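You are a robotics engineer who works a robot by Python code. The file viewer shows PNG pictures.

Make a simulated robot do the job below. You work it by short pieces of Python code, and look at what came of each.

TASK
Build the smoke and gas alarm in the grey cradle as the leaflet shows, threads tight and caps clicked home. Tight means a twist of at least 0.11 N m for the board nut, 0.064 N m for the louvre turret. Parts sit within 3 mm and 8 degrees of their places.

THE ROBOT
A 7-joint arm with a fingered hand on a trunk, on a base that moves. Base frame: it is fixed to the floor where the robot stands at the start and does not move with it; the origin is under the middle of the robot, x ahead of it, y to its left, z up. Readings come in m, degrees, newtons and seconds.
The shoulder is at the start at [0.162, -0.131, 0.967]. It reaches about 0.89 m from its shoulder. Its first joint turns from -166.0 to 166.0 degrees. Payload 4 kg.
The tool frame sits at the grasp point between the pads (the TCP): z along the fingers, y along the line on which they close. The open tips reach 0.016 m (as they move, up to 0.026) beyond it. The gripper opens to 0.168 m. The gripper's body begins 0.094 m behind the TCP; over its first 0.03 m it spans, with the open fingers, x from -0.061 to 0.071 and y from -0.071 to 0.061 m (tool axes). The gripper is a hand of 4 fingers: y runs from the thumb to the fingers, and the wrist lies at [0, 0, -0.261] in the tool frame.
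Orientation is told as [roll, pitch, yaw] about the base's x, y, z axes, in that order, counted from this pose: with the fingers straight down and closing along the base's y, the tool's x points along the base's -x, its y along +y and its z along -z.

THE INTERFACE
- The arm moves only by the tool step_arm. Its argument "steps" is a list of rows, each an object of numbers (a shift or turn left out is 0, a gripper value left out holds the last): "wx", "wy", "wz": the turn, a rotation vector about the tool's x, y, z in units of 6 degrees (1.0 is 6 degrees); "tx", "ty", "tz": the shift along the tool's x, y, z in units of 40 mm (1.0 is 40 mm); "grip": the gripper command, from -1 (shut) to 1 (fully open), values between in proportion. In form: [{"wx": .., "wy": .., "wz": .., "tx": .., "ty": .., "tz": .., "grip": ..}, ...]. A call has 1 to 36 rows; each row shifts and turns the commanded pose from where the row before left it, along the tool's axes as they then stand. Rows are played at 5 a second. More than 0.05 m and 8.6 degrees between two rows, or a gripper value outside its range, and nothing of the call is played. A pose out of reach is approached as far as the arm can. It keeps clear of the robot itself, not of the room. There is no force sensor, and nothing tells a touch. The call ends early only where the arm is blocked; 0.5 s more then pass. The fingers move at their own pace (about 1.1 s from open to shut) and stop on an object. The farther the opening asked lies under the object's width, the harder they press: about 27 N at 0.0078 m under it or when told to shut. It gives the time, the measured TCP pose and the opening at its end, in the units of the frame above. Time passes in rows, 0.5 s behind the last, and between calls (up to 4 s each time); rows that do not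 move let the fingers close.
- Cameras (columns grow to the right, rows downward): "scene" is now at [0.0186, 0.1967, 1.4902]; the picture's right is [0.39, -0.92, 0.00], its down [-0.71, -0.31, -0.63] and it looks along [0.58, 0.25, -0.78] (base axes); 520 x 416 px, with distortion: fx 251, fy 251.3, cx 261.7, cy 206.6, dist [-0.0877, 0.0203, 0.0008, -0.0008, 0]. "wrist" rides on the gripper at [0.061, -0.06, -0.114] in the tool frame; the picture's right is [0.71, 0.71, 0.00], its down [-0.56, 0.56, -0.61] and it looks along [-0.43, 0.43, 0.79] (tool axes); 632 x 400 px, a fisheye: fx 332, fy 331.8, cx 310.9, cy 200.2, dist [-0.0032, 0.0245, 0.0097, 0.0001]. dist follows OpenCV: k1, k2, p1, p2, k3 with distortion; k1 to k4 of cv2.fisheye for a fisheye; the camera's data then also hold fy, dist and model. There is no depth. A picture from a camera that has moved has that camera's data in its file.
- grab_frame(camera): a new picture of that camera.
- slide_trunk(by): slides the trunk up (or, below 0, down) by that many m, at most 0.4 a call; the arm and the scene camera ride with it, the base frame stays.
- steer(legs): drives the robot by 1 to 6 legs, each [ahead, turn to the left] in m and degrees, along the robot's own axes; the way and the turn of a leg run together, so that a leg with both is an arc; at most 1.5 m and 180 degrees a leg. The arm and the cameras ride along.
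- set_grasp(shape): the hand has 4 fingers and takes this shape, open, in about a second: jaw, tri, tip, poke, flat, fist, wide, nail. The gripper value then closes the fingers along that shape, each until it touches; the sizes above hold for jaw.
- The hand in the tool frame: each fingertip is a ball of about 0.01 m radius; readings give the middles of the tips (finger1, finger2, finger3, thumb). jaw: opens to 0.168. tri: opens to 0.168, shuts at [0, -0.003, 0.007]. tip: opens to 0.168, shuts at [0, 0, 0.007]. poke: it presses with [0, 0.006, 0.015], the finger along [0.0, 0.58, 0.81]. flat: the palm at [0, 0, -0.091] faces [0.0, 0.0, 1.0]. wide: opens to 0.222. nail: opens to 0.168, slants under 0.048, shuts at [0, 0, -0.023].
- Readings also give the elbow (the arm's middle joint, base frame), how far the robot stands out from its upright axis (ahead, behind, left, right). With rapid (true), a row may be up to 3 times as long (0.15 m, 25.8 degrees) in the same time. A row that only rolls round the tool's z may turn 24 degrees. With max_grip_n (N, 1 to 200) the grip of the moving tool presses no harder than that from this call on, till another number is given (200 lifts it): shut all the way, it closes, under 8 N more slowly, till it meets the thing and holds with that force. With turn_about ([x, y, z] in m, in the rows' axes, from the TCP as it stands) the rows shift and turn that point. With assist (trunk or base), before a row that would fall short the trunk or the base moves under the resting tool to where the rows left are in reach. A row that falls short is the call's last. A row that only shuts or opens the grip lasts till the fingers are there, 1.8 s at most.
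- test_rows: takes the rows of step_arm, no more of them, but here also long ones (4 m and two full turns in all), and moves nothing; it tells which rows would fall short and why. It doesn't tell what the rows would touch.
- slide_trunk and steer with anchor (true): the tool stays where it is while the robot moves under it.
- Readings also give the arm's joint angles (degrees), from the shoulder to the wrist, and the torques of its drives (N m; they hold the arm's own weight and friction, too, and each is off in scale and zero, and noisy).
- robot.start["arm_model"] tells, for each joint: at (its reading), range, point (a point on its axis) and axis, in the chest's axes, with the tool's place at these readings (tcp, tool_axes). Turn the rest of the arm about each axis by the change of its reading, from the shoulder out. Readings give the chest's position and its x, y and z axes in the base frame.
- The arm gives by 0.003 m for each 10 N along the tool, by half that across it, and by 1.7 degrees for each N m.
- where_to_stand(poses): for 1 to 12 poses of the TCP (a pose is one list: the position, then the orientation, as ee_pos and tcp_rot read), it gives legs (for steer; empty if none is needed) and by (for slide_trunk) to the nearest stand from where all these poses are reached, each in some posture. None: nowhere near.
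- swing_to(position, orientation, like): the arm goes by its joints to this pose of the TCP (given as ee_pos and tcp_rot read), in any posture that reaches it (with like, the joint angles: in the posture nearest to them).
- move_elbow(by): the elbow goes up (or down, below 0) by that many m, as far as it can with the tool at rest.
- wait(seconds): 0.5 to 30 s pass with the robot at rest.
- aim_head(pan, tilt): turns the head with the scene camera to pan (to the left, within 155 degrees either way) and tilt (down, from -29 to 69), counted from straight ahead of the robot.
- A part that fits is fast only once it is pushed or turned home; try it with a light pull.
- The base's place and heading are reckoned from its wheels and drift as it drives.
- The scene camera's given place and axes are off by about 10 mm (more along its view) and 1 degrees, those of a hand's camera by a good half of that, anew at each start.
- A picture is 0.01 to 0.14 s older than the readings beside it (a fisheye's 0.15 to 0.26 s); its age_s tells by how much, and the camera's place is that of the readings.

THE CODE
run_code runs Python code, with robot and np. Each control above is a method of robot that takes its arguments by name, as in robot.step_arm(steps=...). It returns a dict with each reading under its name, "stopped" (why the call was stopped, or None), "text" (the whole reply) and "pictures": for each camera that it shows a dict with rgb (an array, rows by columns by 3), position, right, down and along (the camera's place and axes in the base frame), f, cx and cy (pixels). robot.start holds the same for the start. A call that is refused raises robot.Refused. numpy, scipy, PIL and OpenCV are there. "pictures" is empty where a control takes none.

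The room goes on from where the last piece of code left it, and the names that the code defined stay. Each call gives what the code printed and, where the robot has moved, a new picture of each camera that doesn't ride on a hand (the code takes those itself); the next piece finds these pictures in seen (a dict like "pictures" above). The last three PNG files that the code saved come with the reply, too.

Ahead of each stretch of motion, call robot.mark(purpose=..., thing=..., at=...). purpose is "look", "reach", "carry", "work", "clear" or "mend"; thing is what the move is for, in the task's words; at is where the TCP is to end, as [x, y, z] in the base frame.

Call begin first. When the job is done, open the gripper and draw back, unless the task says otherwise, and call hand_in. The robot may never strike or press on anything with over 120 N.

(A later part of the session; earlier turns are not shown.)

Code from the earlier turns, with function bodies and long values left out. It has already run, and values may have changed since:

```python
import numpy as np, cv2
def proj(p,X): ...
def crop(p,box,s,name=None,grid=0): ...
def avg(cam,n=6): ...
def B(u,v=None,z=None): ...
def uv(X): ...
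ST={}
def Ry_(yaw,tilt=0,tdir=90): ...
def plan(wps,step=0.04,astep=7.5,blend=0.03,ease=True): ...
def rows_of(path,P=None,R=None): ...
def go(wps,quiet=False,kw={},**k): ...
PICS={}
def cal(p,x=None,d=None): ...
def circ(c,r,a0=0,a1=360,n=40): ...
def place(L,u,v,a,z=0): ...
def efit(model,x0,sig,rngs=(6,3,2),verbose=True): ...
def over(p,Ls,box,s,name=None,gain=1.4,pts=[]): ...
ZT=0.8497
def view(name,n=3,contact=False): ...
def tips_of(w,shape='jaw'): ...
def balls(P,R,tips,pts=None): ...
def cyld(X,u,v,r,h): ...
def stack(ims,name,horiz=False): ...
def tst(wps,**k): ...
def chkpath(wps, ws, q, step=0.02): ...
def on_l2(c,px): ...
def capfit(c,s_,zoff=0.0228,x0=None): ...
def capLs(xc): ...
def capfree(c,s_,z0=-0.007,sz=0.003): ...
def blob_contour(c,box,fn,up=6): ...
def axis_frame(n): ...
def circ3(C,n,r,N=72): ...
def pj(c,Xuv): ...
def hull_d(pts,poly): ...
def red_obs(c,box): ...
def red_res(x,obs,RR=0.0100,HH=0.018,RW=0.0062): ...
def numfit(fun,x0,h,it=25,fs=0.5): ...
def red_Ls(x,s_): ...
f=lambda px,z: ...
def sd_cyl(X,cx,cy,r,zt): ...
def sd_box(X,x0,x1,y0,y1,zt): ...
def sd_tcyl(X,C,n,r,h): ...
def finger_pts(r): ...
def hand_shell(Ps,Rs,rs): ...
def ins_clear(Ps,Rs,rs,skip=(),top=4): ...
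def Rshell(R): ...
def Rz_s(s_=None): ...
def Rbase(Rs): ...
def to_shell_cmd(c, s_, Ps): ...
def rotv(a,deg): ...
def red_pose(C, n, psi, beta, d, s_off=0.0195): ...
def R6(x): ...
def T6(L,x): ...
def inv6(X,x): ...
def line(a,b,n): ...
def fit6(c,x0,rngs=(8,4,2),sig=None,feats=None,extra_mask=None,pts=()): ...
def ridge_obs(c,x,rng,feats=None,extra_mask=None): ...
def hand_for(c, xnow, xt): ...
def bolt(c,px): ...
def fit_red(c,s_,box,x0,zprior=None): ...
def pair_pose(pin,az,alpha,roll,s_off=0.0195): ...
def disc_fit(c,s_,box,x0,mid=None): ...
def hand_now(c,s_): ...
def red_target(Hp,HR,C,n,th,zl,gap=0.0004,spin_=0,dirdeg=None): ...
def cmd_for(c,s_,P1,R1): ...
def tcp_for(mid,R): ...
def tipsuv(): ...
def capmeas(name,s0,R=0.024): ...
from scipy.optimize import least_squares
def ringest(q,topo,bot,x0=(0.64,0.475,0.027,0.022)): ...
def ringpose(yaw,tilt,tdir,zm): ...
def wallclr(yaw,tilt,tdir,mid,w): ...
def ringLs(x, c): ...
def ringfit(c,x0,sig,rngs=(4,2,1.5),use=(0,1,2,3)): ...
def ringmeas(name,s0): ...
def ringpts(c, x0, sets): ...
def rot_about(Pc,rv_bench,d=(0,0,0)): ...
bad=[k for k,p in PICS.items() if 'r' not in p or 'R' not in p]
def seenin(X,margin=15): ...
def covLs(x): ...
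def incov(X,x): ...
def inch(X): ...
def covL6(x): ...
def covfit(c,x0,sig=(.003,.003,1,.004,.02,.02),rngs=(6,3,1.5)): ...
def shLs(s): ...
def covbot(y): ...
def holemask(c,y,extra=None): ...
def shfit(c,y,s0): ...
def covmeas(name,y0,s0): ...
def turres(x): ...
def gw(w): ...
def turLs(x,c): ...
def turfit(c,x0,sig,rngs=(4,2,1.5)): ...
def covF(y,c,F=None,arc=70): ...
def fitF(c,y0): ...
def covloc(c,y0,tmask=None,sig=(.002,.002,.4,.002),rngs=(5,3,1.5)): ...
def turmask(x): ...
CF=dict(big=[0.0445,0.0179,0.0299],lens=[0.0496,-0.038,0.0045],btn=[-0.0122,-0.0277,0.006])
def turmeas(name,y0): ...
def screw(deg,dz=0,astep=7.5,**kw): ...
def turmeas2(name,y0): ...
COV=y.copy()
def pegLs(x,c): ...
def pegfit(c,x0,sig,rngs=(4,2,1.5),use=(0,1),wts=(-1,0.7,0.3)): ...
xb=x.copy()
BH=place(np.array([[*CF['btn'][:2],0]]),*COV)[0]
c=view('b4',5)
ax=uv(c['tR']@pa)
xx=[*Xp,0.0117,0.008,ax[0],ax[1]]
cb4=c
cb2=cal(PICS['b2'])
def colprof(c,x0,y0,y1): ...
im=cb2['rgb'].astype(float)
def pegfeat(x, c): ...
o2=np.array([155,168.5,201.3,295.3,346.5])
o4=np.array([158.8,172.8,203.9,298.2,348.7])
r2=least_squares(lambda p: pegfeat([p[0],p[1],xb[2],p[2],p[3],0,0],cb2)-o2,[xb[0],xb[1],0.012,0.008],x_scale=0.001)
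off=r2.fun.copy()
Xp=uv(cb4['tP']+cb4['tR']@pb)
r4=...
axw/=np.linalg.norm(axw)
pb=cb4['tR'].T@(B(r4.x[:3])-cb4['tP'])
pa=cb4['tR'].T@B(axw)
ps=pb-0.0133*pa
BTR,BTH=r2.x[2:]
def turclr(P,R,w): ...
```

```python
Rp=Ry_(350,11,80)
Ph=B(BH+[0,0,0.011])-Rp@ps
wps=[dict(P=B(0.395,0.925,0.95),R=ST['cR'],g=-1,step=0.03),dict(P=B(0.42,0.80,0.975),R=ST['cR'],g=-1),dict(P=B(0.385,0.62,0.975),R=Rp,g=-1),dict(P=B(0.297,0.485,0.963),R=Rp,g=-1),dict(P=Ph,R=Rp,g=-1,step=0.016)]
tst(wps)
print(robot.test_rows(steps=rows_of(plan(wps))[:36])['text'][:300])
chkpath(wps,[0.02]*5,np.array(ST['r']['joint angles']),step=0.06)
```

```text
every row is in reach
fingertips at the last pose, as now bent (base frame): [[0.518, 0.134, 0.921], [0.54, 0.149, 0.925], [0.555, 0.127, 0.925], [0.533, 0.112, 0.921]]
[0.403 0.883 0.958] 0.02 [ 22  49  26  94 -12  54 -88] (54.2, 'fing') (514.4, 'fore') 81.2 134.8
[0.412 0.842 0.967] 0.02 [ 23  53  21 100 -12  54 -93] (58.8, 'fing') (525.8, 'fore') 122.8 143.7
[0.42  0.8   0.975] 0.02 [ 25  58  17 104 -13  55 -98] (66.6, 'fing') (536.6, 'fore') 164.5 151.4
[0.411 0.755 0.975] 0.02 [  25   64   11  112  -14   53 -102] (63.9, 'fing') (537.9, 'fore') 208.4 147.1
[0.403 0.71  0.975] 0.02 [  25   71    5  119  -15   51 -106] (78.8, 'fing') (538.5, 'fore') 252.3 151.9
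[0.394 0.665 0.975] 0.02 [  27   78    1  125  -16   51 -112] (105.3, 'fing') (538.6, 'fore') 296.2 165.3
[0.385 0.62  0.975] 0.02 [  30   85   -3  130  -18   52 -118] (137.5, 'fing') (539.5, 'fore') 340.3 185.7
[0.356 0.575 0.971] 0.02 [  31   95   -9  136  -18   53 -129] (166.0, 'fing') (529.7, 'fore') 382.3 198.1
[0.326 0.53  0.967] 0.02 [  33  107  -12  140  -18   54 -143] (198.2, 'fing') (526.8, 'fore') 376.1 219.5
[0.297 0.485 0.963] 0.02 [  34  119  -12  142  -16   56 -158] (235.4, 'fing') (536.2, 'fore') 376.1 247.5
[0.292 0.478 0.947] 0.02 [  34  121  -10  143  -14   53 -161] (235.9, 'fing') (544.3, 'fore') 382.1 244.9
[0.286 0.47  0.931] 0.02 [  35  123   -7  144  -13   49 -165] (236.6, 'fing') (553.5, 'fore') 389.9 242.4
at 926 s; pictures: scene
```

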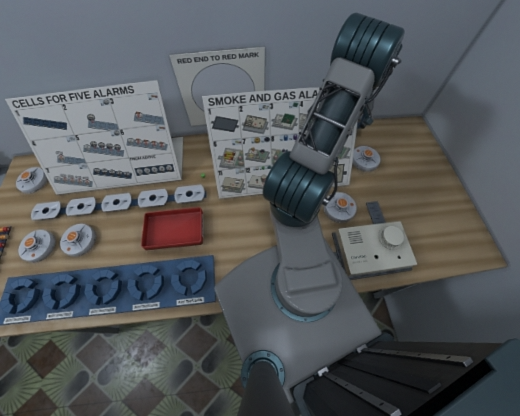

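```python
print(robot.start['arm_model']['range'])
Rp=Ry_(338,11,68)
Ph=B(BH+[0,0,0.011])-Rp@ps
wps=[dict(P=B(0.395,0.925,0.95),R=ST['cR'],g=-1,step=0.03),dict(P=B(0.42,0.80,0.975),R=ST['cR'],g=-1),dict(P=B(0.385,0.62,0.975),R=Rp,g=-1),dict(P=B(0.297,0.485,0.963),R=Rp,g=-1),dict(P=Ph,R=Rp,g=-1,step=0.016)]
txt=robot.test_rows(steps=rows_of(plan(wps))[:36])['text']; print(txt[:80])
assert 'every row' in txt
robot.mark(purpose='carry',thing='teal button',at=[float(v) for v in Ph])
go(wps,kw=dict(settle=2))
c=view('b5',5); print(np.round(c['tips']*1000,1).tolist())
TM=lambda y: turmask([*place(np.array([[*CF['big'][:2],0]]),*y)[0]-[0,0,0.0046],0.0279,0.0239,0.034,0.0063])
def heldmask(c,R=0.014):
    Xp=uv(c['tP']+c['tR']@pb); return [np.r_[circ(Xp,R),circ(Xp-[0,0,0.013],R)]]
y=covloc(c,COV,TM(COV)+heldmask(c))
H=place(np.array([[*CF['btn'][:2],0]]),*y)[0]; Xs=uv(c['tP']+c['tR']@ps); print('stem - hole',np.round((Xs-H)*1000,1),np.degrees(uv(c['tR']@pa)[:2]))
over(c,covF(y,c),(0,0,632,400),2.4,'a.png')
```

```text
[[-164.0, 164.0], [-135.0, 135.0], [-84.0, 118.0], [2.0, 147.0], [-84.0, 84.0], [-115.0, 115.0], [-172.0, 172.0]]
every row is in reach
fingertips at the last pose, as now bent (base frame): [[0
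t 931.0 uvz [0.2855 0.4703 0.9288] rot [7.8, -7.8, -22.6] w 0.0205 wide stop None
  q [25.5, 129.8, -4.4, 142.0, -14.4, 46.1, -150.1] tq [0.01, -0.22, -6.48, -4.46, -0.31, 0.09, 0.0] chestz 1.1065 base [0.0956 0.3656] 62.7
  err uvz mm [ 0.   0.1 -2.7] deg [-0.01 -0.05 -0.07]
[[19.1, -0.2, 6.1], [0.4, 18.4, 6.3], [-17.8, 0.7, 6.1], [-0.1, -18.7, 6.2]]
fit [ 0.2983  0.5006 -0.1085  0.8968] n 30 med 0.18 inl 1.0
stem - hole [1.3 1.8 8.5] [0.068  0.1363]
at 931 s; pictures: scene, a.png
```

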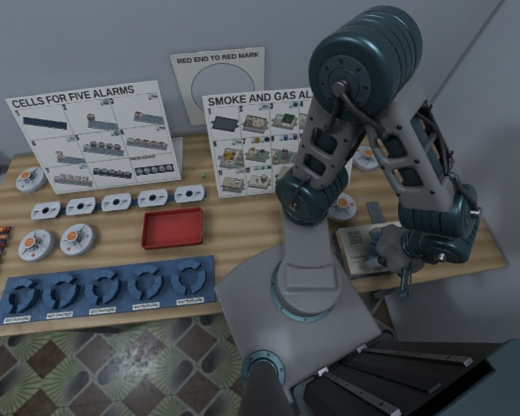

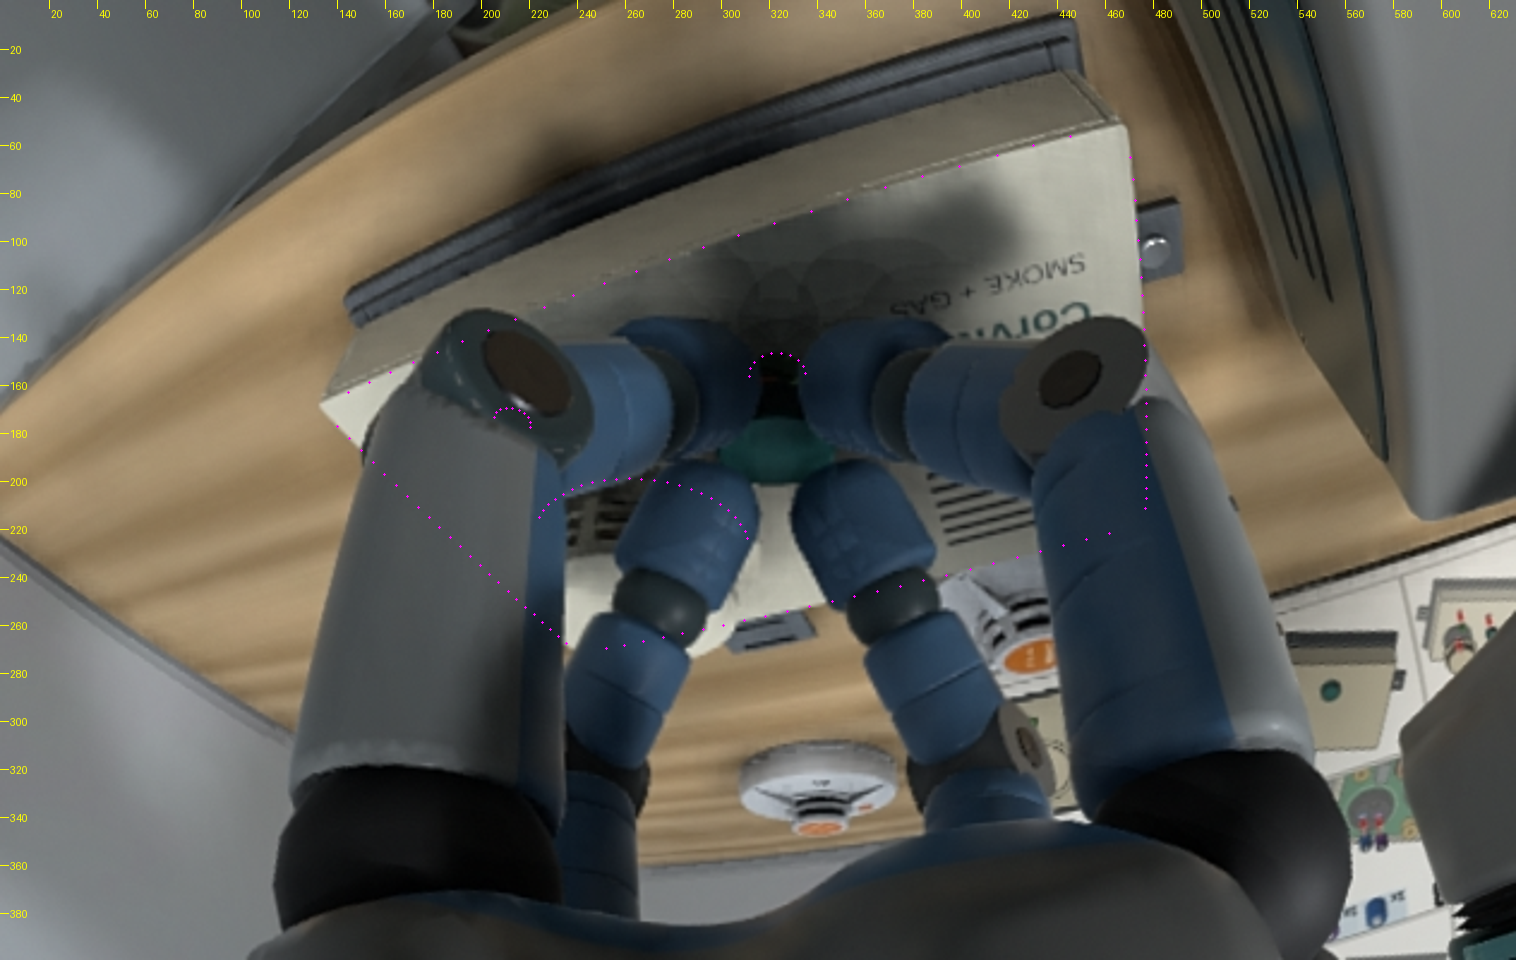

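```python
cb5=c=view('b5',10)
Xp=uv(c['tP']+c['tR']@pb); ax=uv(c['tR']@pa)
xx=[*Xp,BTR,BTH,ax[0],ax[1]]
stack([over(c,pegLs(xx,c)+covF(y,c),(280,130,370,220),9,None,gain=3.5),crop(np.clip((c['rgb']/255.)**0.6*255*2.4,0,255),(280,130,370,220),9)],'a.png',horiz=True)
P_=colprof(c,323,140,209); print([(140+i,*map(int,p)) for i,p in enumerate(P_)])
```

```text
[(140, 17, 18, 17), (141, 17, 19, 18), (142, 16, 18, 17), (143, 14, 16, 15), (144, 15, 16, 15), (145, 14, 16, 15), (146, 12, 14, 13), (147, 6, 9, 7), (148, 4, 7, 5), (149, 3, 6, 4), (150, 3, 7, 4), (151, 4, 7, 4), (152, 3, 6, 4), (153, 3, 6, 4), (154, 2, 3, 2), (155, 1, 2, 1), (156, 3, 3, 2), (157, 7, 6, 4), (158, 7, 6, 4), (159, 3, 3, 2), (160, 2, 3, 3), (161, 1, 2, 3), (162, 1, 2, 2), (163, 1, 2, 3), (164, 2, 3, 3), (165, 2, 3, 3), (166, 2, 3, 3), (167, 2, 3, 3), (168, 2, 3, 3), (169, 2, 4, 3), (170, 1, 4, 4), (171, 1, 5, 5), (172, 0, 6, 6), (173, 6, 15, 16), (174, 10, 22, 23), (175, 14, 27, 29), (176, 14, 28, 29), (177, 14, 29, 30), (178, 14, 29, 30), (179, 14, 29, 31), (180, 14, 30, 32), (181, 14, 31, 32), (182, 15, 32, 34), (183, 15, 33, 34), (184, 15, 34, 35), (185, 16, 36, 37), (186, 16, 36, 38), (187, 17, 38, 38), (188, 17, 38, 39), (189, 18, 39, 40), (190, 19, 40, 40), (191, 19, 40, 41), (192, 18, 39, 40), (193, 18, 38, 39), (194, 18, 37, 38), (195, 17, 35, 36), (196, 16, 33, 34), (197, 15, 33, 34), (198, 15, 32, 32), (199, 14, 30, 30), (200, 12, 26, 26), (201, 24, 34, 33), (202, 44, 49, 46), (203, 72, 74, 69), (204, 78, 78, 73), (205, 78, 78, 72), (206, 77, 77, 71), (207, 78, 78, 72), (208, 80, 79, 74)]
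at 931 s; pictures: a.png
```

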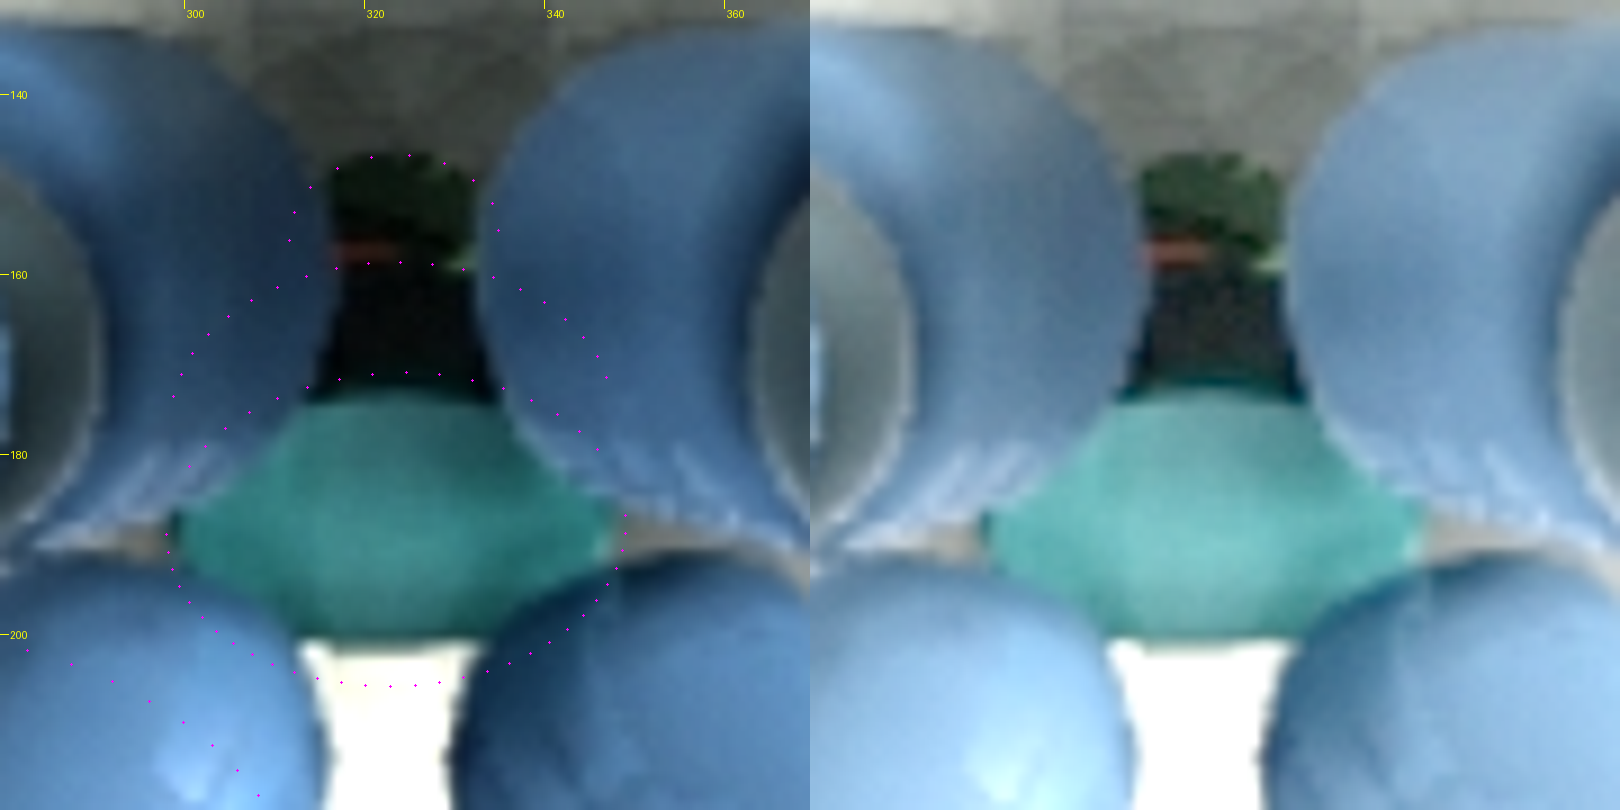

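```python
im=c['rgb'].astype(float); print([(x_,int(im[187:190,x_,0].mean())) for x_ in list(range(294,303))+list(range(344,353))])
def btnsolve(c,o,pb0,pa0,sig=0.0006):
    Xp=c['tP']+c['tR']@pb0; ax0=uv(c['tR']@pa0); cp=uv(c['position']); Xp=uv(Xp)
    f=(Xp-cp); f[2]=0; f/=np.linalg.norm(f)
    def X(p): 
        t=ax0[:2]/ax0[2]+p[3]*f[:2]; return [p[0],p[1],p[2],BTR,BTH,t[0],t[1]]
    # the near fingers keep their hold: prior on the near top edge
    def near(x): 
        a=np.array([x[5],x[6],1.]);a/=np.linalg.norm(a); g=f-(f@a)*a; g/=np.linalg.norm(g); return np.array(x[:3])-BTR*g
    n0=near(X([*Xp,0]))
    r=least_squares(lambda p: np.r_[pegfeat(X(p),c)-off-o,(near(X(p))-n0)/sig*0.3],[*Xp,0.03],x_scale=[.001,.001,.001,.03]); x=X(r.x)
    a=np.array([x[5],x[6],1.]);a/=np.linalg.norm(a); print('res',np.round(r.fun,2),'tilt',np.round(np.degrees(a[:2]),1),'dTop',np.round((r.x[:3]-Xp)*1000,1))
    pb_=c['tR'].T@(B(r.x[:3])-c['tP']); pa_=c['tR'].T@B(a); return pb_,pa_,pb_-0.0133*pa_
pb5,pa5,ps5=btnsolve(c,np.array([158.8,173.3,201.7,298.2,347.9]),pb,pa); print(pb5,pa5,ps5,ps)
Xs=uv(c['tP']+c['tR']@ps5); print('stem - hole',np.round((Xs-H)*1000,1))
T=uv(c['tP']+c['tips']@c['tR'].T); print('nails above stem',np.round((T[:,2]-0.0113-Xs[2])*1000,1))
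```

```text
[(294, 30), (295, 30), (296, 30), (297, 25), (298, 17), (299, 7), (300, 10), (301, 13), (302, 12), (344, 12), (345, 12), (346, 14), (347, 17), (348, 21), (349, 24), (350, 27), (351, 29), (352, 29)]
res [-0.33  0.23  0.07 -0.59  0.62  0.22  0.39 -0.22] tilt [1.4 4.2] dTop [ 0.4  0.7 -1.4]
[-0.0019  0.0024  0.012 ] [-0.1856  0.1911 -0.9639] [ 0.0006 -0.0002  0.0248] [0.0004 0.0003 0.0236]
stem - hole [1.4 1.6 7.1]
nails above stem [4.6 9.4 9.7 4.6]
at 931 s; pictures: none, as the robot has not moved
```

```python
pb,pa,ps=pb5,pa5,ps5
P2,R2=rot_about(Xs,[1.9,-0.7,0],(-0.0014,-0.0016,-0.0055))
go([dict(P=P2,R=R2,g=-1,step=0.004,astep=2)],kw=dict(settle=2),quiet=True)
def btnmeas(name,y0):
    c=view(name,8); print(np.round(c['tips']*1000,1).tolist())
    y=covloc(c,y0,TM(y0)+heldmask(c))
    H=place(np.array([[*CF['btn'][:2],0]]),*y)[0]; Xs=uv(c['tP']+c['tR']@ps); print('stem - hole',np.round((Xs-H)*1000,1),np.round(np.degrees(uv(c['tR']@pa)[:2]),1))
    Xp=uv(c['tP']+c['tR']@pb); ax=uv(c['tR']@pa); xx=[*Xp,BTR,BTH,ax[0],ax[1]]
    stack([over(c,pegLs(xx,c)+covF(y,c),(280,130,370,220),9,None,gain=3.5),crop(np.clip((c['rgb']/255.)**0.6*255*2.4,0,255),(280,130,370,220),9)],'a.png',horiz=True)
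    return c,y
c,y=btnmeas('b6',y); t0=np.array(ST['r']['joint torques'])
```

```text
err uvz mm [ 0.3  0.1 -1.9] deg [ 0.13 -0.14 -0.24]
[[14.3, 0.1, 5.4], [-0.1, 12.8, 4.5], [-13.0, 0.0, 5.3], [-0.7, -14.9, 5.2]]
fit [ 0.2976  0.5009 -0.1905  0.8985] n 27 med 0.17 inl 1.0
stem - hole [-0.1 -0.3  2.7] [0.7 2.2]
at 935 s; pictures: scene, a.png
```

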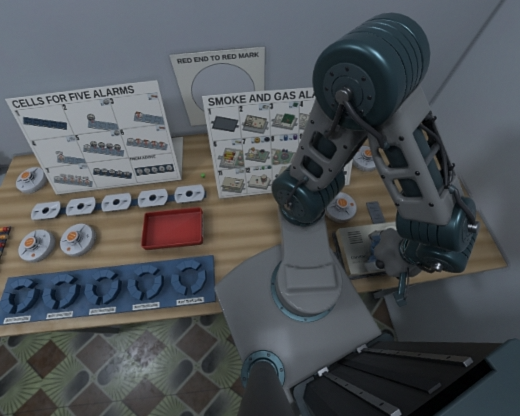

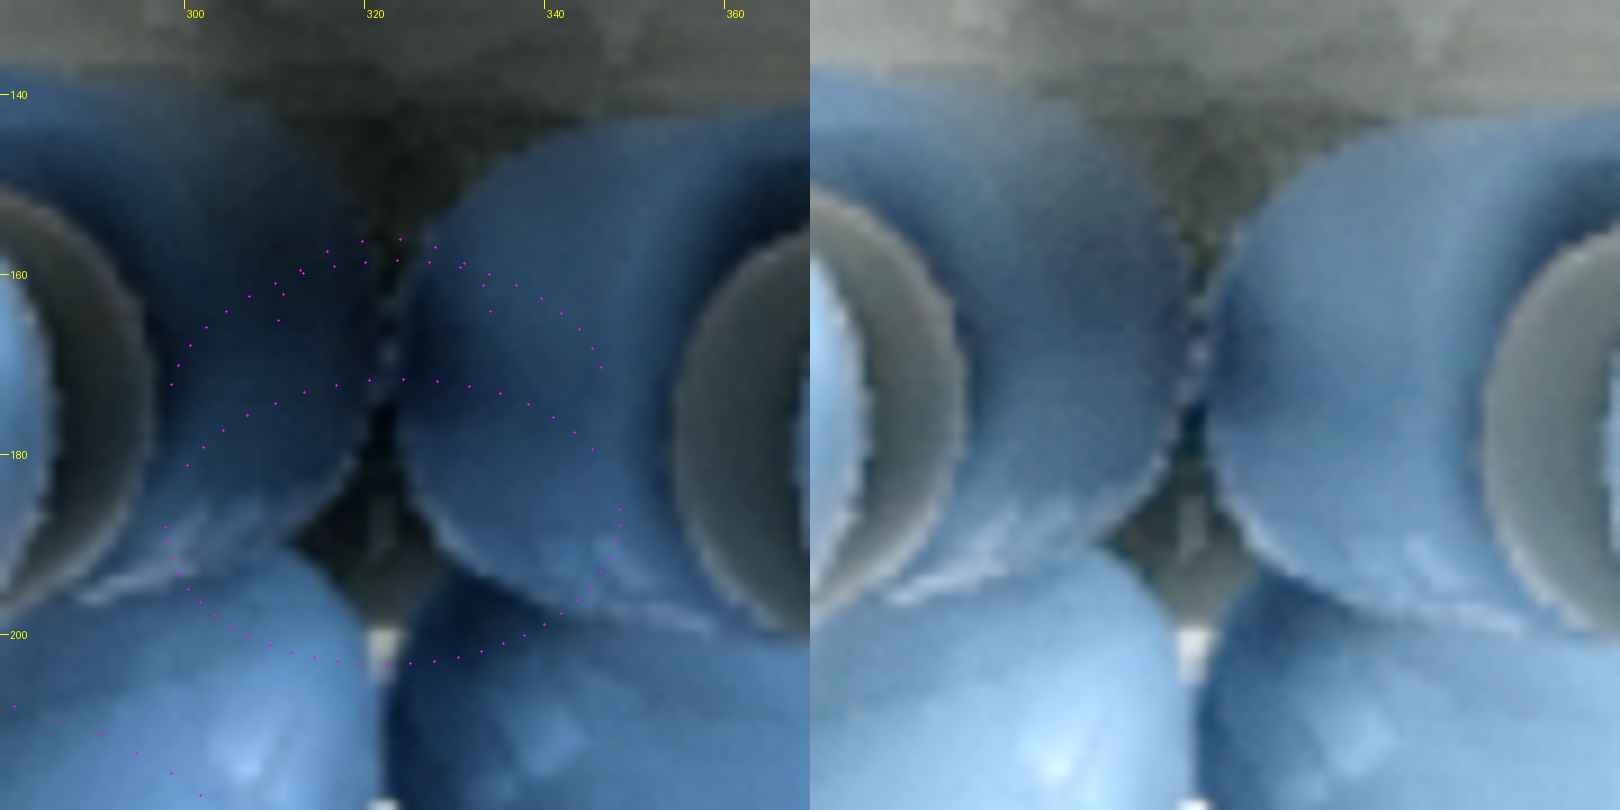

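```python
crop(np.clip((c['rgb']/255.)**0.7*255*1.5,0,255),(0,0,632,400),2.4,'a.png',grid=20)
sc=avg('scene',8)
crop(np.clip(sc['rgb']*1.3,0,255),(300,170,480,330),6,'b.png',grid=20)
```

```text
at 938 s; pictures: a.png, b.png
```

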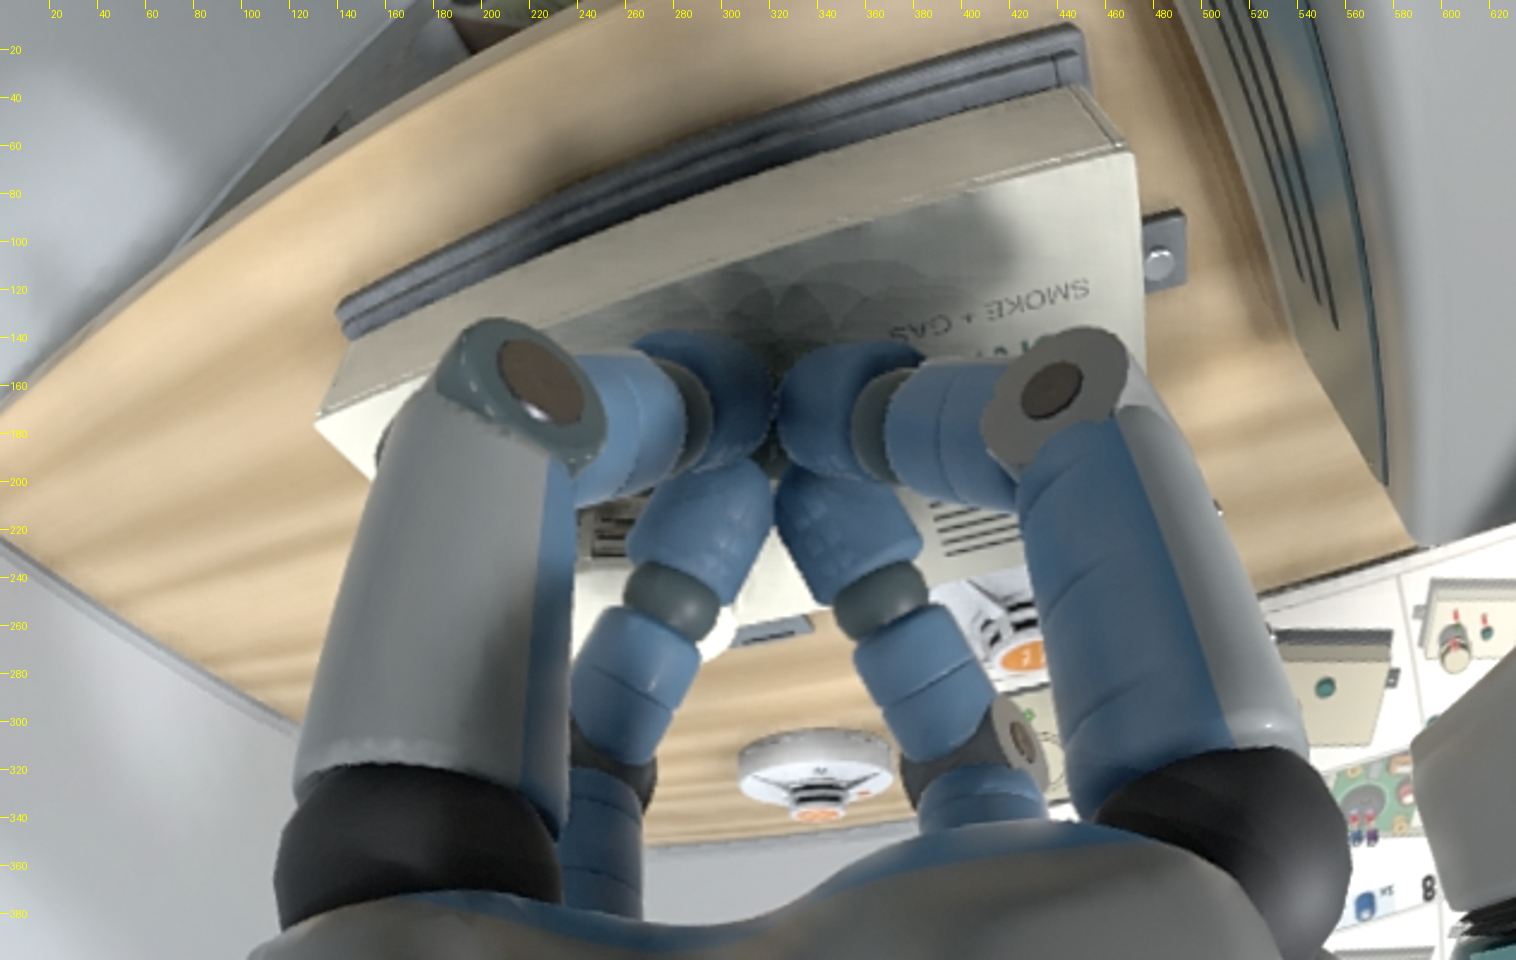

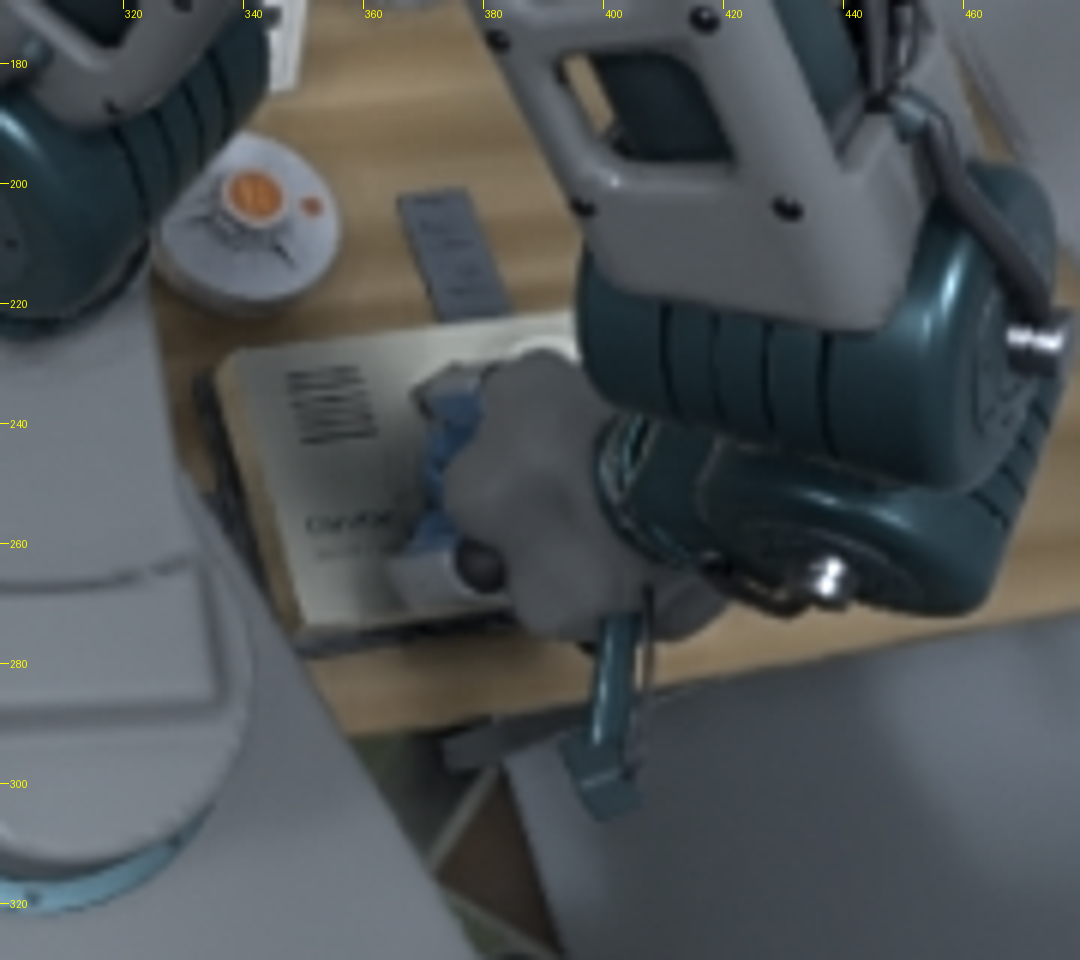

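```python
sc=avg('scene',12); PICS['sc_lost']=sc; bad.append('sc_lost')
crop(np.clip(sc['rgb']*1.35,0,255),(0,0,520,416),3,'a.png',grid=20)
def teal(p):
    im=p['rgb'].astype(float); r_,g_,b_=im[...,0],im[...,1],im[...,2]
    return (g_>1.45*r_+3)&(b_>1.35*r_+3)&(g_>0.9*b_)&(g_>14)
for nm,p in (('scene',sc),('wrist',view('b7',10))):
    m=teal(p).astype(np.uint8); n,lab,st,ce=cv2.connectedComponentsWithStats(m)
    print(nm,[(np.round(ce[i]).tolist(),int(st[i,4])) for i in range(1,n) if st[i,4]>=3])
```

```text
scene [([296.0, 104.0], 4)]
wrist [([552.0, 286.0], 19), ([617.0, 396.0], 5), ([625.0, 398.0], 54)]
at 946 s; pictures: a.png
```

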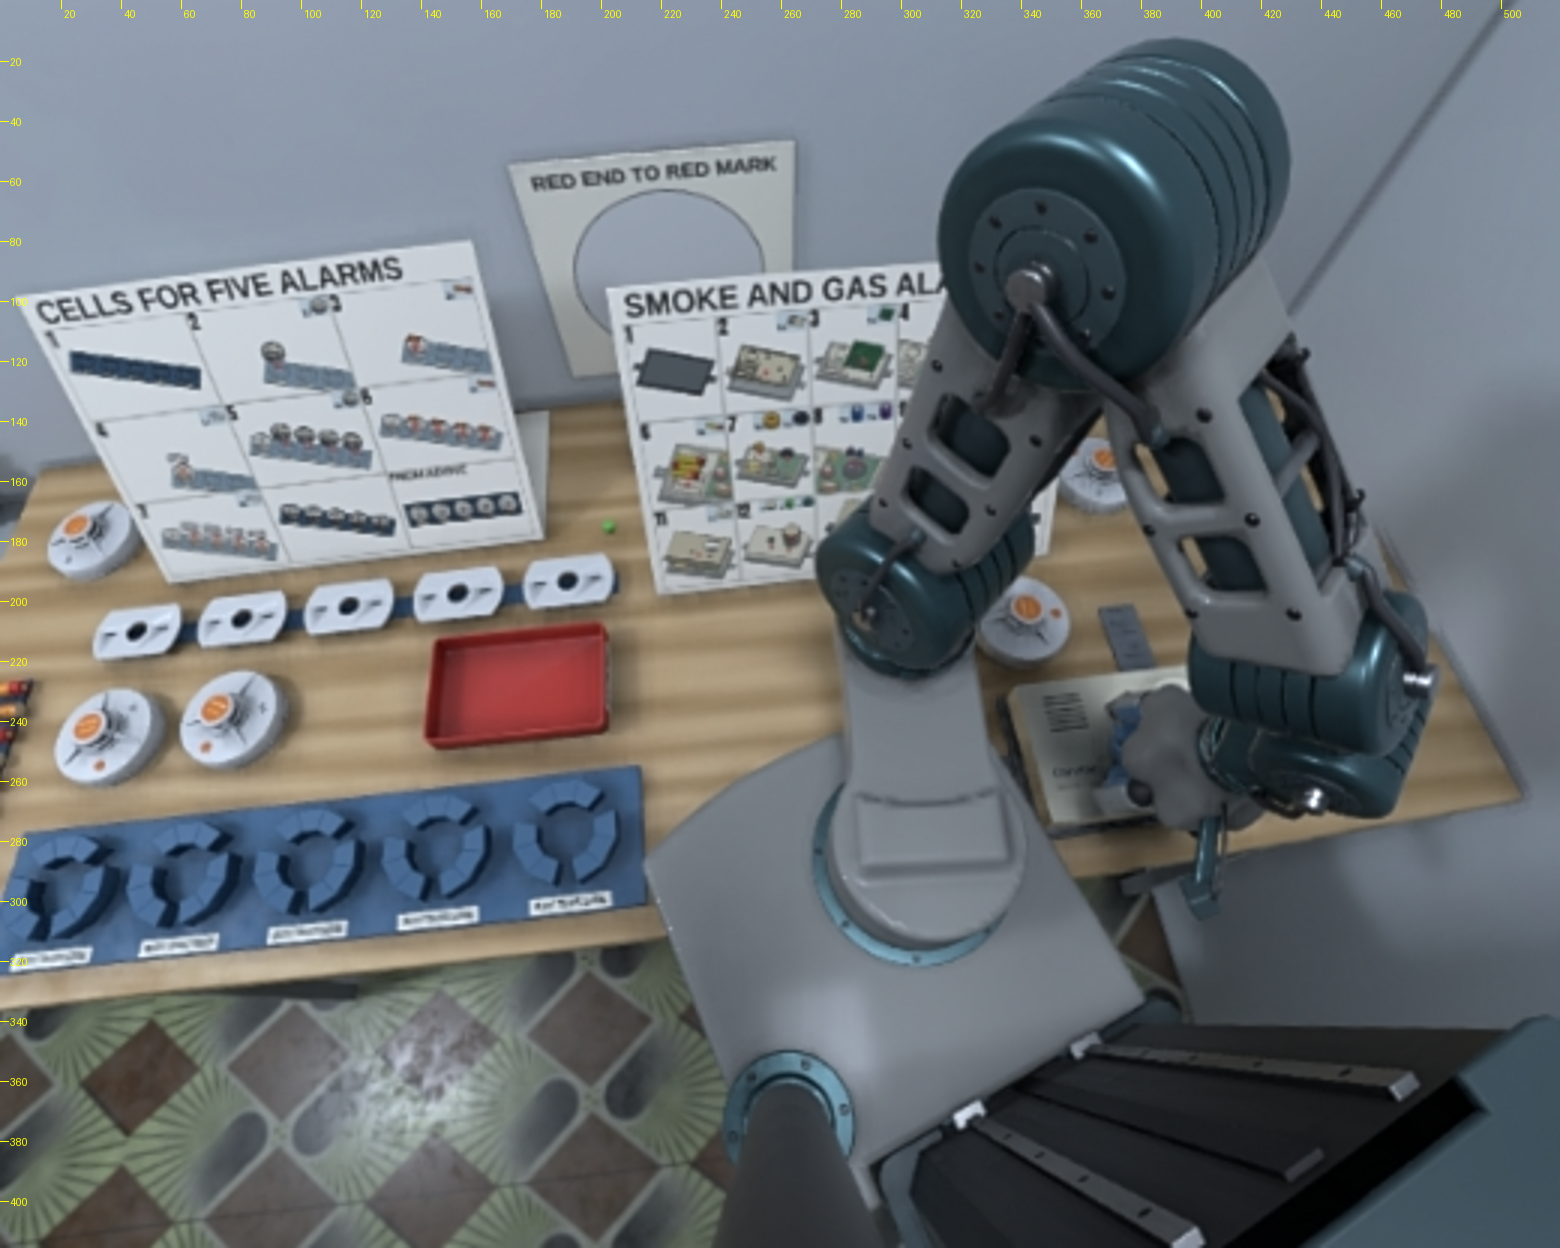

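```python
P1=ST['cP']+B(0,0,0.02); P2=B(0.30,0.50,1.0)
robot.mark(purpose='mend',thing='teal button',at=[float(v) for v in P2])
go([dict(P=P1,R=ST['cR'],g=-1,step=0.01),dict(P=P2,R=Ry_(338,3,68),g=gw(0.15),step=0.03)],kw=dict(settle=2,max_grip_n=200))
c=view('b8',6)
crop(np.clip((c['rgb']/255.)**0.8*255*1.3,0,255),(0,0,632,400),2.4,'a.png',grid=20)
m=teal(c).astype(np.uint8); n,lab,st,ce=cv2.connectedComponentsWithStats(m)
print([(np.round(ce[i]).tolist(),int(st[i,4])) for i in range(1,n) if st[i,4]>=3])
```

```text
t 948.9 uvz [0.3014 0.5016 0.9977] rot [2.3, -2.2, -22.0] w 0.15 wide stop None
  q [16.6, 116.9, -11.8, 131.9, -6.5, 60.0, -133.0] tq [0.47, 0.25, -5.71, -5.41, -0.14, -0.01, -0.05] chestz 1.1066 base [0.0956 0.3656] 62.7
  err uvz mm [ 1.4  1.6 -2.3] deg [ 0.19 -0.    0.05]
[([592.0, 23.0], 25), ([595.0, 28.0], 4), ([326.0, 70.0], 1010), ([598.0, 258.0], 27), ([453.0, 260.0], 30)]
at 949 s; pictures: scene, a.png
```

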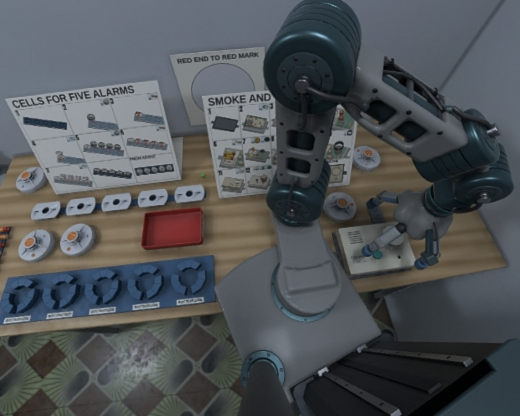

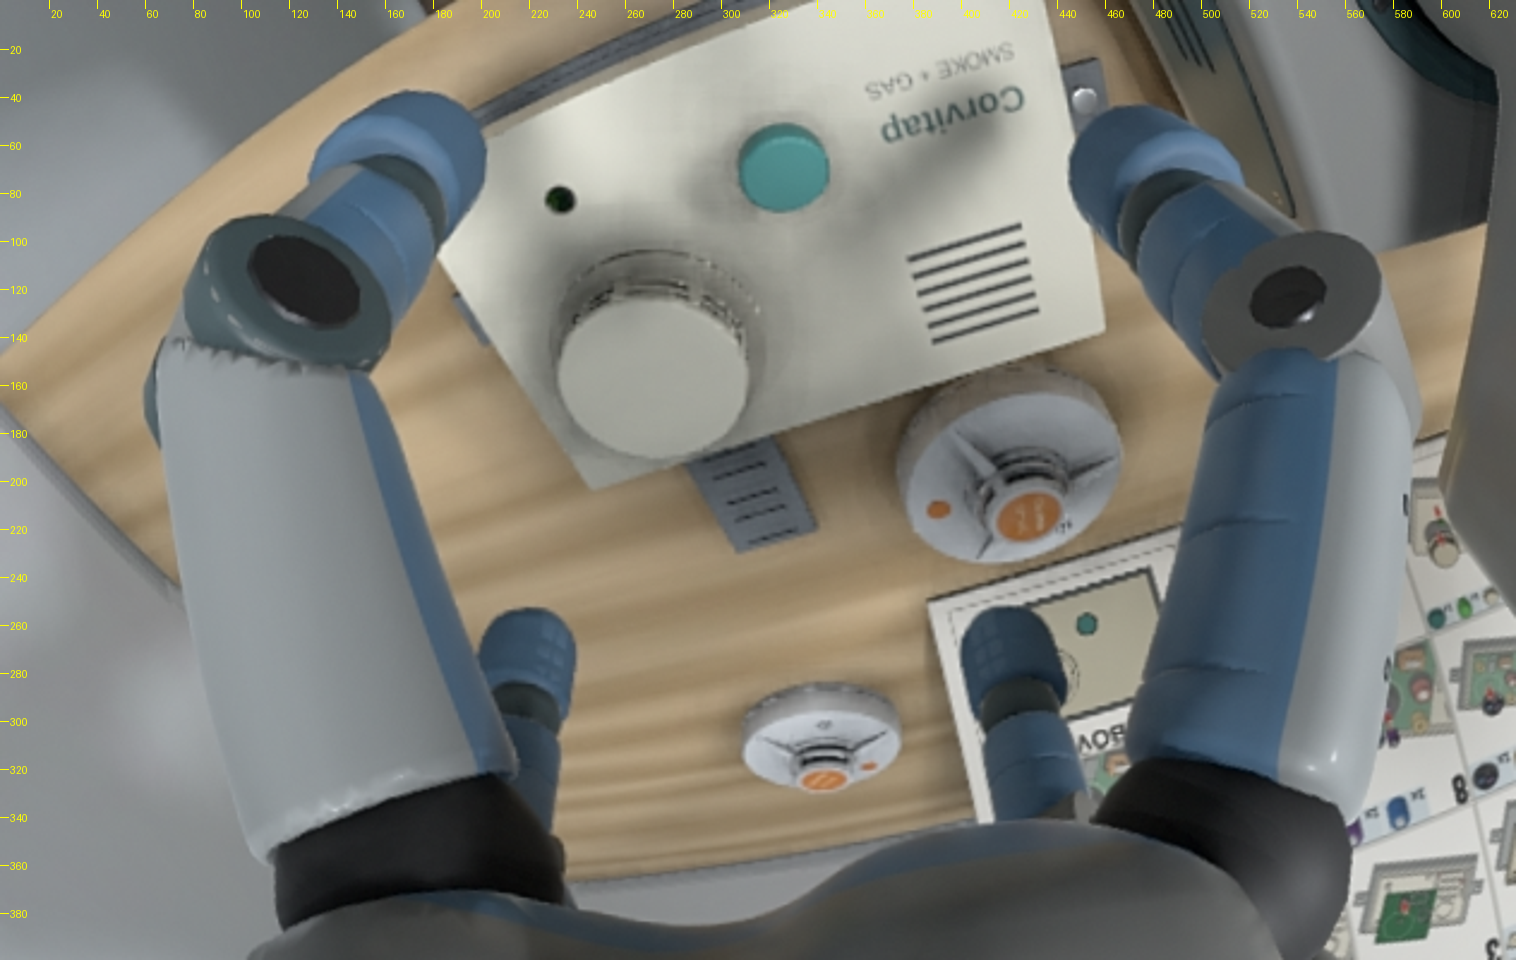

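```python
cb8=c=view('b8',10)
bm=[np.r_[circ(BH+[0,0,0.009],0.015),circ(BH,0.015)]]
y=covloc(c,COV,TM(COV)+bm)
H=place(np.array([[*CF['btn'][:2],0]]),*y)[0]
x=pegfit(c,[H[0],H[1],H[2]+0.0085,BTR,BTH,0,0],[.003,.003,0.004,0,0,0.1,0.1],rngs=(5,2,1.5),wts=(-1,0,0))
print('top - hole',np.round((x[:3]-H)*1000,1),np.round(np.degrees(x[5:]),1))
x2=pegfit(c,[H[0],H[1],H[2]+0.0085,BTR,BTH,0,0],[.003,.003,0.004,0,0,0,0],rngs=(5,2,1.5),wts=(-1,0,0))
print('top - hole',np.round((x2[:3]-H)*1000,1))
stack([over(c,pegLs([H[0],H[1],H[2]+0.0083,BTR,BTH,0,0],c),(295,40,360,100),12,None,gain=1.3),crop(np.clip(c['rgb']*1.4,0,255),(295,40,360,100),12)],'a.png',horiz=True)
sc=avg('scene',8)
crop(np.clip(sc['rgb']*1.3,0,255),(345,225,425,285),12,'b.png',grid=20)
```

```text
fit [ 0.298   0.5006 -0.2035  0.8994] n 76 med 0.1 inl 1.0
fit [ 0.2857  0.475   0.9098  0.0121  0.0083 -0.0514 -0.2424] n 50 med 0.24 inl 1.0
top - hole [ 0.   2.1 10.4] [ -2.9 -13.9]
fit [0.2864 0.4778 0.9051 0.0121 0.0083 0.     0.    ] n 50 med 0.33 inl 1.0
top - hole [0.7 4.8 5.7]
at 949 s; pictures: a.png, b.png
```

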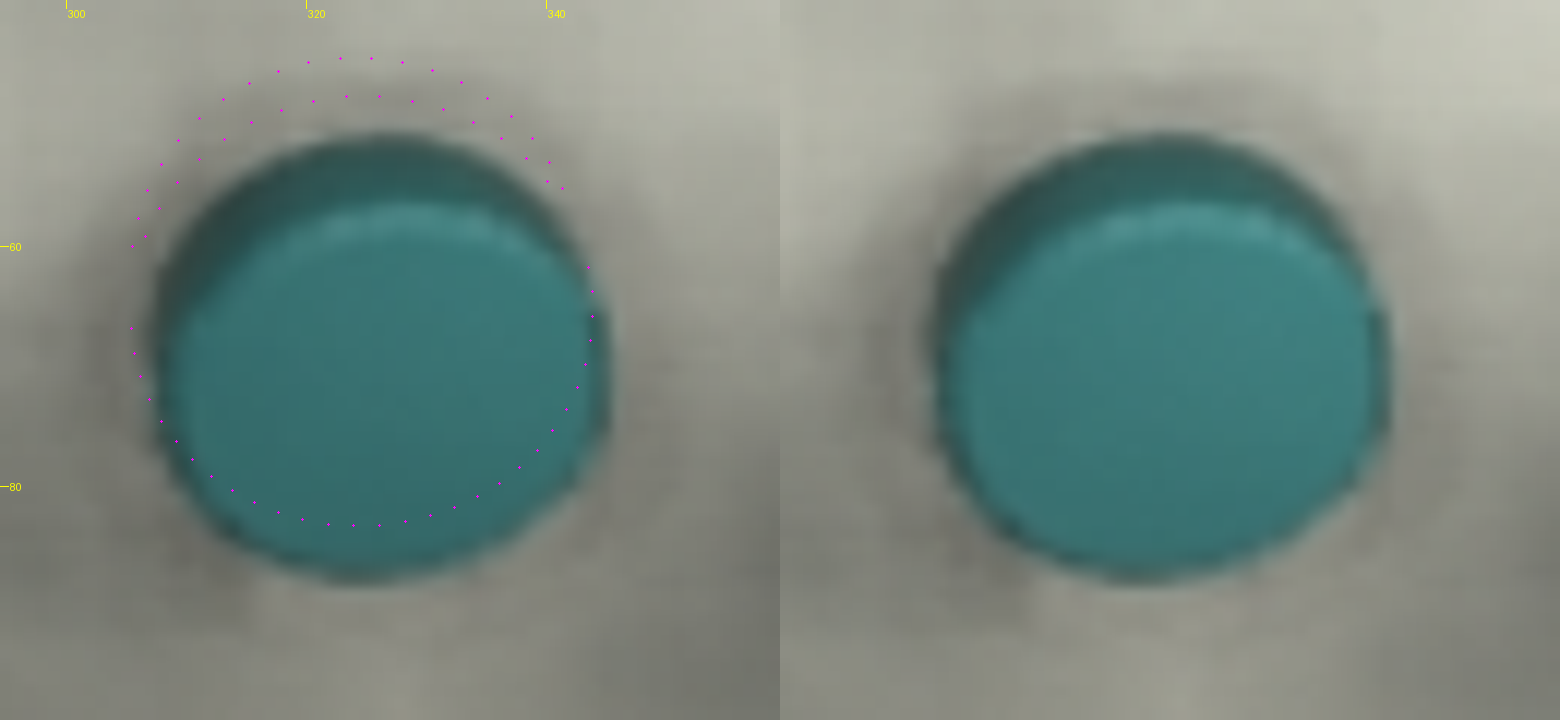

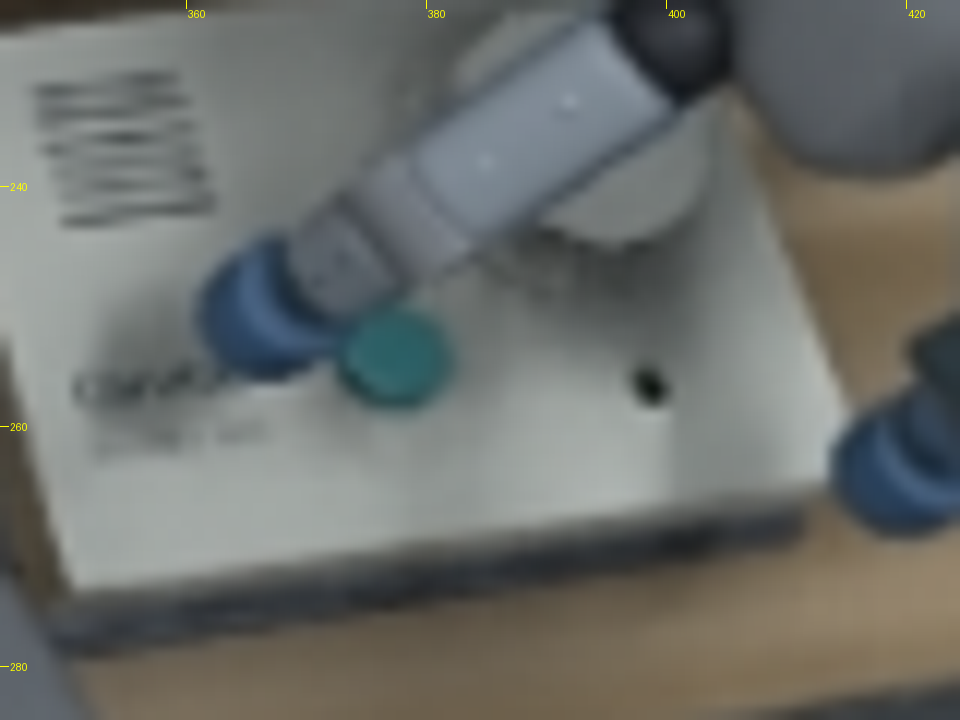

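```python
def pegLs2(x,c):
    u,v,zt,R,hh,tu,tv=x
    ax=np.array([tu,tv,1.]);ax/=np.linalg.norm(ax);e1=np.cross([0,1,0],ax);e1/=np.linalg.norm(e1);e2=np.cross(ax,e1)
    d=uv(c['position'])-np.array([u,v,zt]);a0=np.degrees(np.arctan2(d@e2,d@e1))
    def C(r,dz,a1,a2,n):
        a=np.radians(np.linspace(a0+a1,a0+a2,n));return np.array([u,v,zt])+dz*ax+r*(np.cos(a)[:,None]*e1+np.sin(a)[:,None]*e2)
    return [C(R-0.0001,-0.0008,90,270,30),C(R,-hh,-75,75,20),C(R-0.0003,-0.0003,-55,55,16)]
def pegfit2(c,x0,sig,rngs=(3,2,1.5)):
    return efit(lambda x:[(c,L,dict(wts=w)) for L,w in zip(pegLs2(x,c),((1,0,0),(1,0,0),(0,1,0)))],x0,sig,rngs)
x=pegfit2(c,[H[0]-0.001,H[1]+0.003,H[2]+0.011,BTR,BTH,-0.02,0.2],[.003,.003,0.003,0,0,0.1,0.1])
a=np.array([x[5],x[6],1]);a/=np.linalg.norm(a)
print('top - hole',np.round((x[:3]-H)*1000,1),np.round(np.degrees(x[5:]),1),'stem',np.round((x[:3]-0.0133*a-H)*1000,1))
over(c,pegLs2(x,c),(295,40,360,100),12,'a.png',gain=1.3)
```

```text
fit [ 0.286   0.4781  0.9079  0.0121  0.0083 -0.0421  0.2053] n 66 med 0.15 inl 1.0
top - hole [0.3 5.1 8.6] [-2.4 11.8] stem [ 0.8  2.4 -4.4]
at 949 s; pictures: a.png
```

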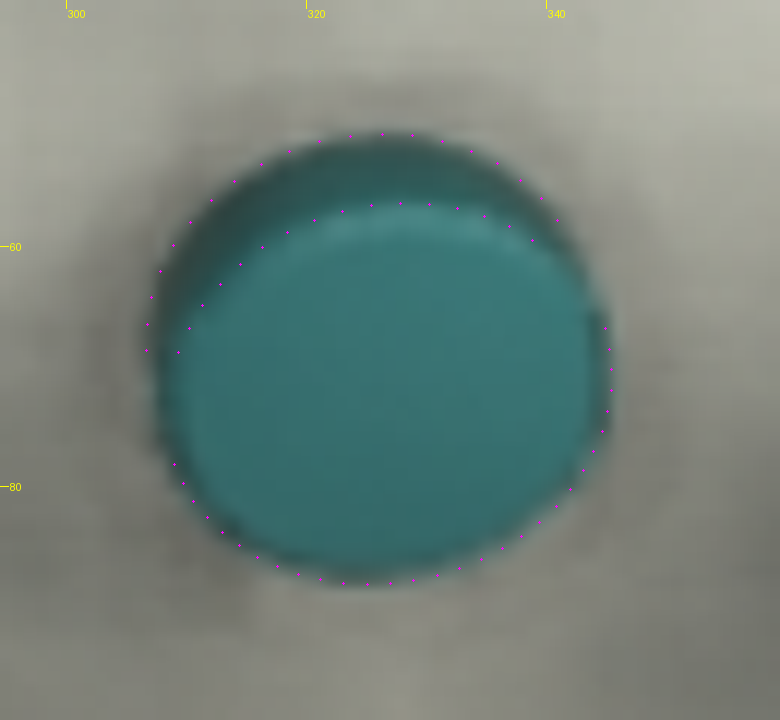

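```python
sc=avg('scene',16)
LH=place(np.array([[*CF['lens'][:2],0]]),*y)[0]
im=sc['rgb'].astype(float)
w=np.clip(np.median(im[252:262,394:404].mean(2))-im[252:262,394:404].mean(2)-12,0,None); yy,xx=np.mgrid[252:262,394:404]; ph=np.array([(w*xx).sum(),(w*yy).sum()])/w.sum()
dlt=ph-proj(sc,B(LH)); print(ph,dlt)
for nm,C_,px in (('corner FL',(-0.0931,-0.0631),(350.2,273.3)),):
    print(nm,np.array(px)-proj(sc,B(place(np.array([[*C_,0]]),*y)[0])))
scc=dict(sc); scc['cx']=sc['cx']+dlt[0]; scc['cy']=sc['cy']+dlt[1]
d=uv(c['position'])-x[:3]; d/=d[2]
ims=[]
for dz in (0,0.002,0.004,0.006):
    xx_=x.copy(); xx_[:3]+=d*dz
    print(dz,np.round((xx_[:3]-H)*1000,1))
    ims.append(over(scc,pegLs2(xx_,scc)[:2],(367,244,389,266),18,None,gain=1.5))
stack(ims,'a.png',horiz=True)
```

```text
[398.574  255.3633] [-0.1835 -2.9617]
corner FL [-0.1443 -1.8966]
0 [0.3 5.1 8.6]
0.002 [ 0.1  4.4 10.6]
0.004 [-0.   3.8 12.6]
0.006 [-0.2  3.1 14.6]
at 949 s; pictures: a.png
```

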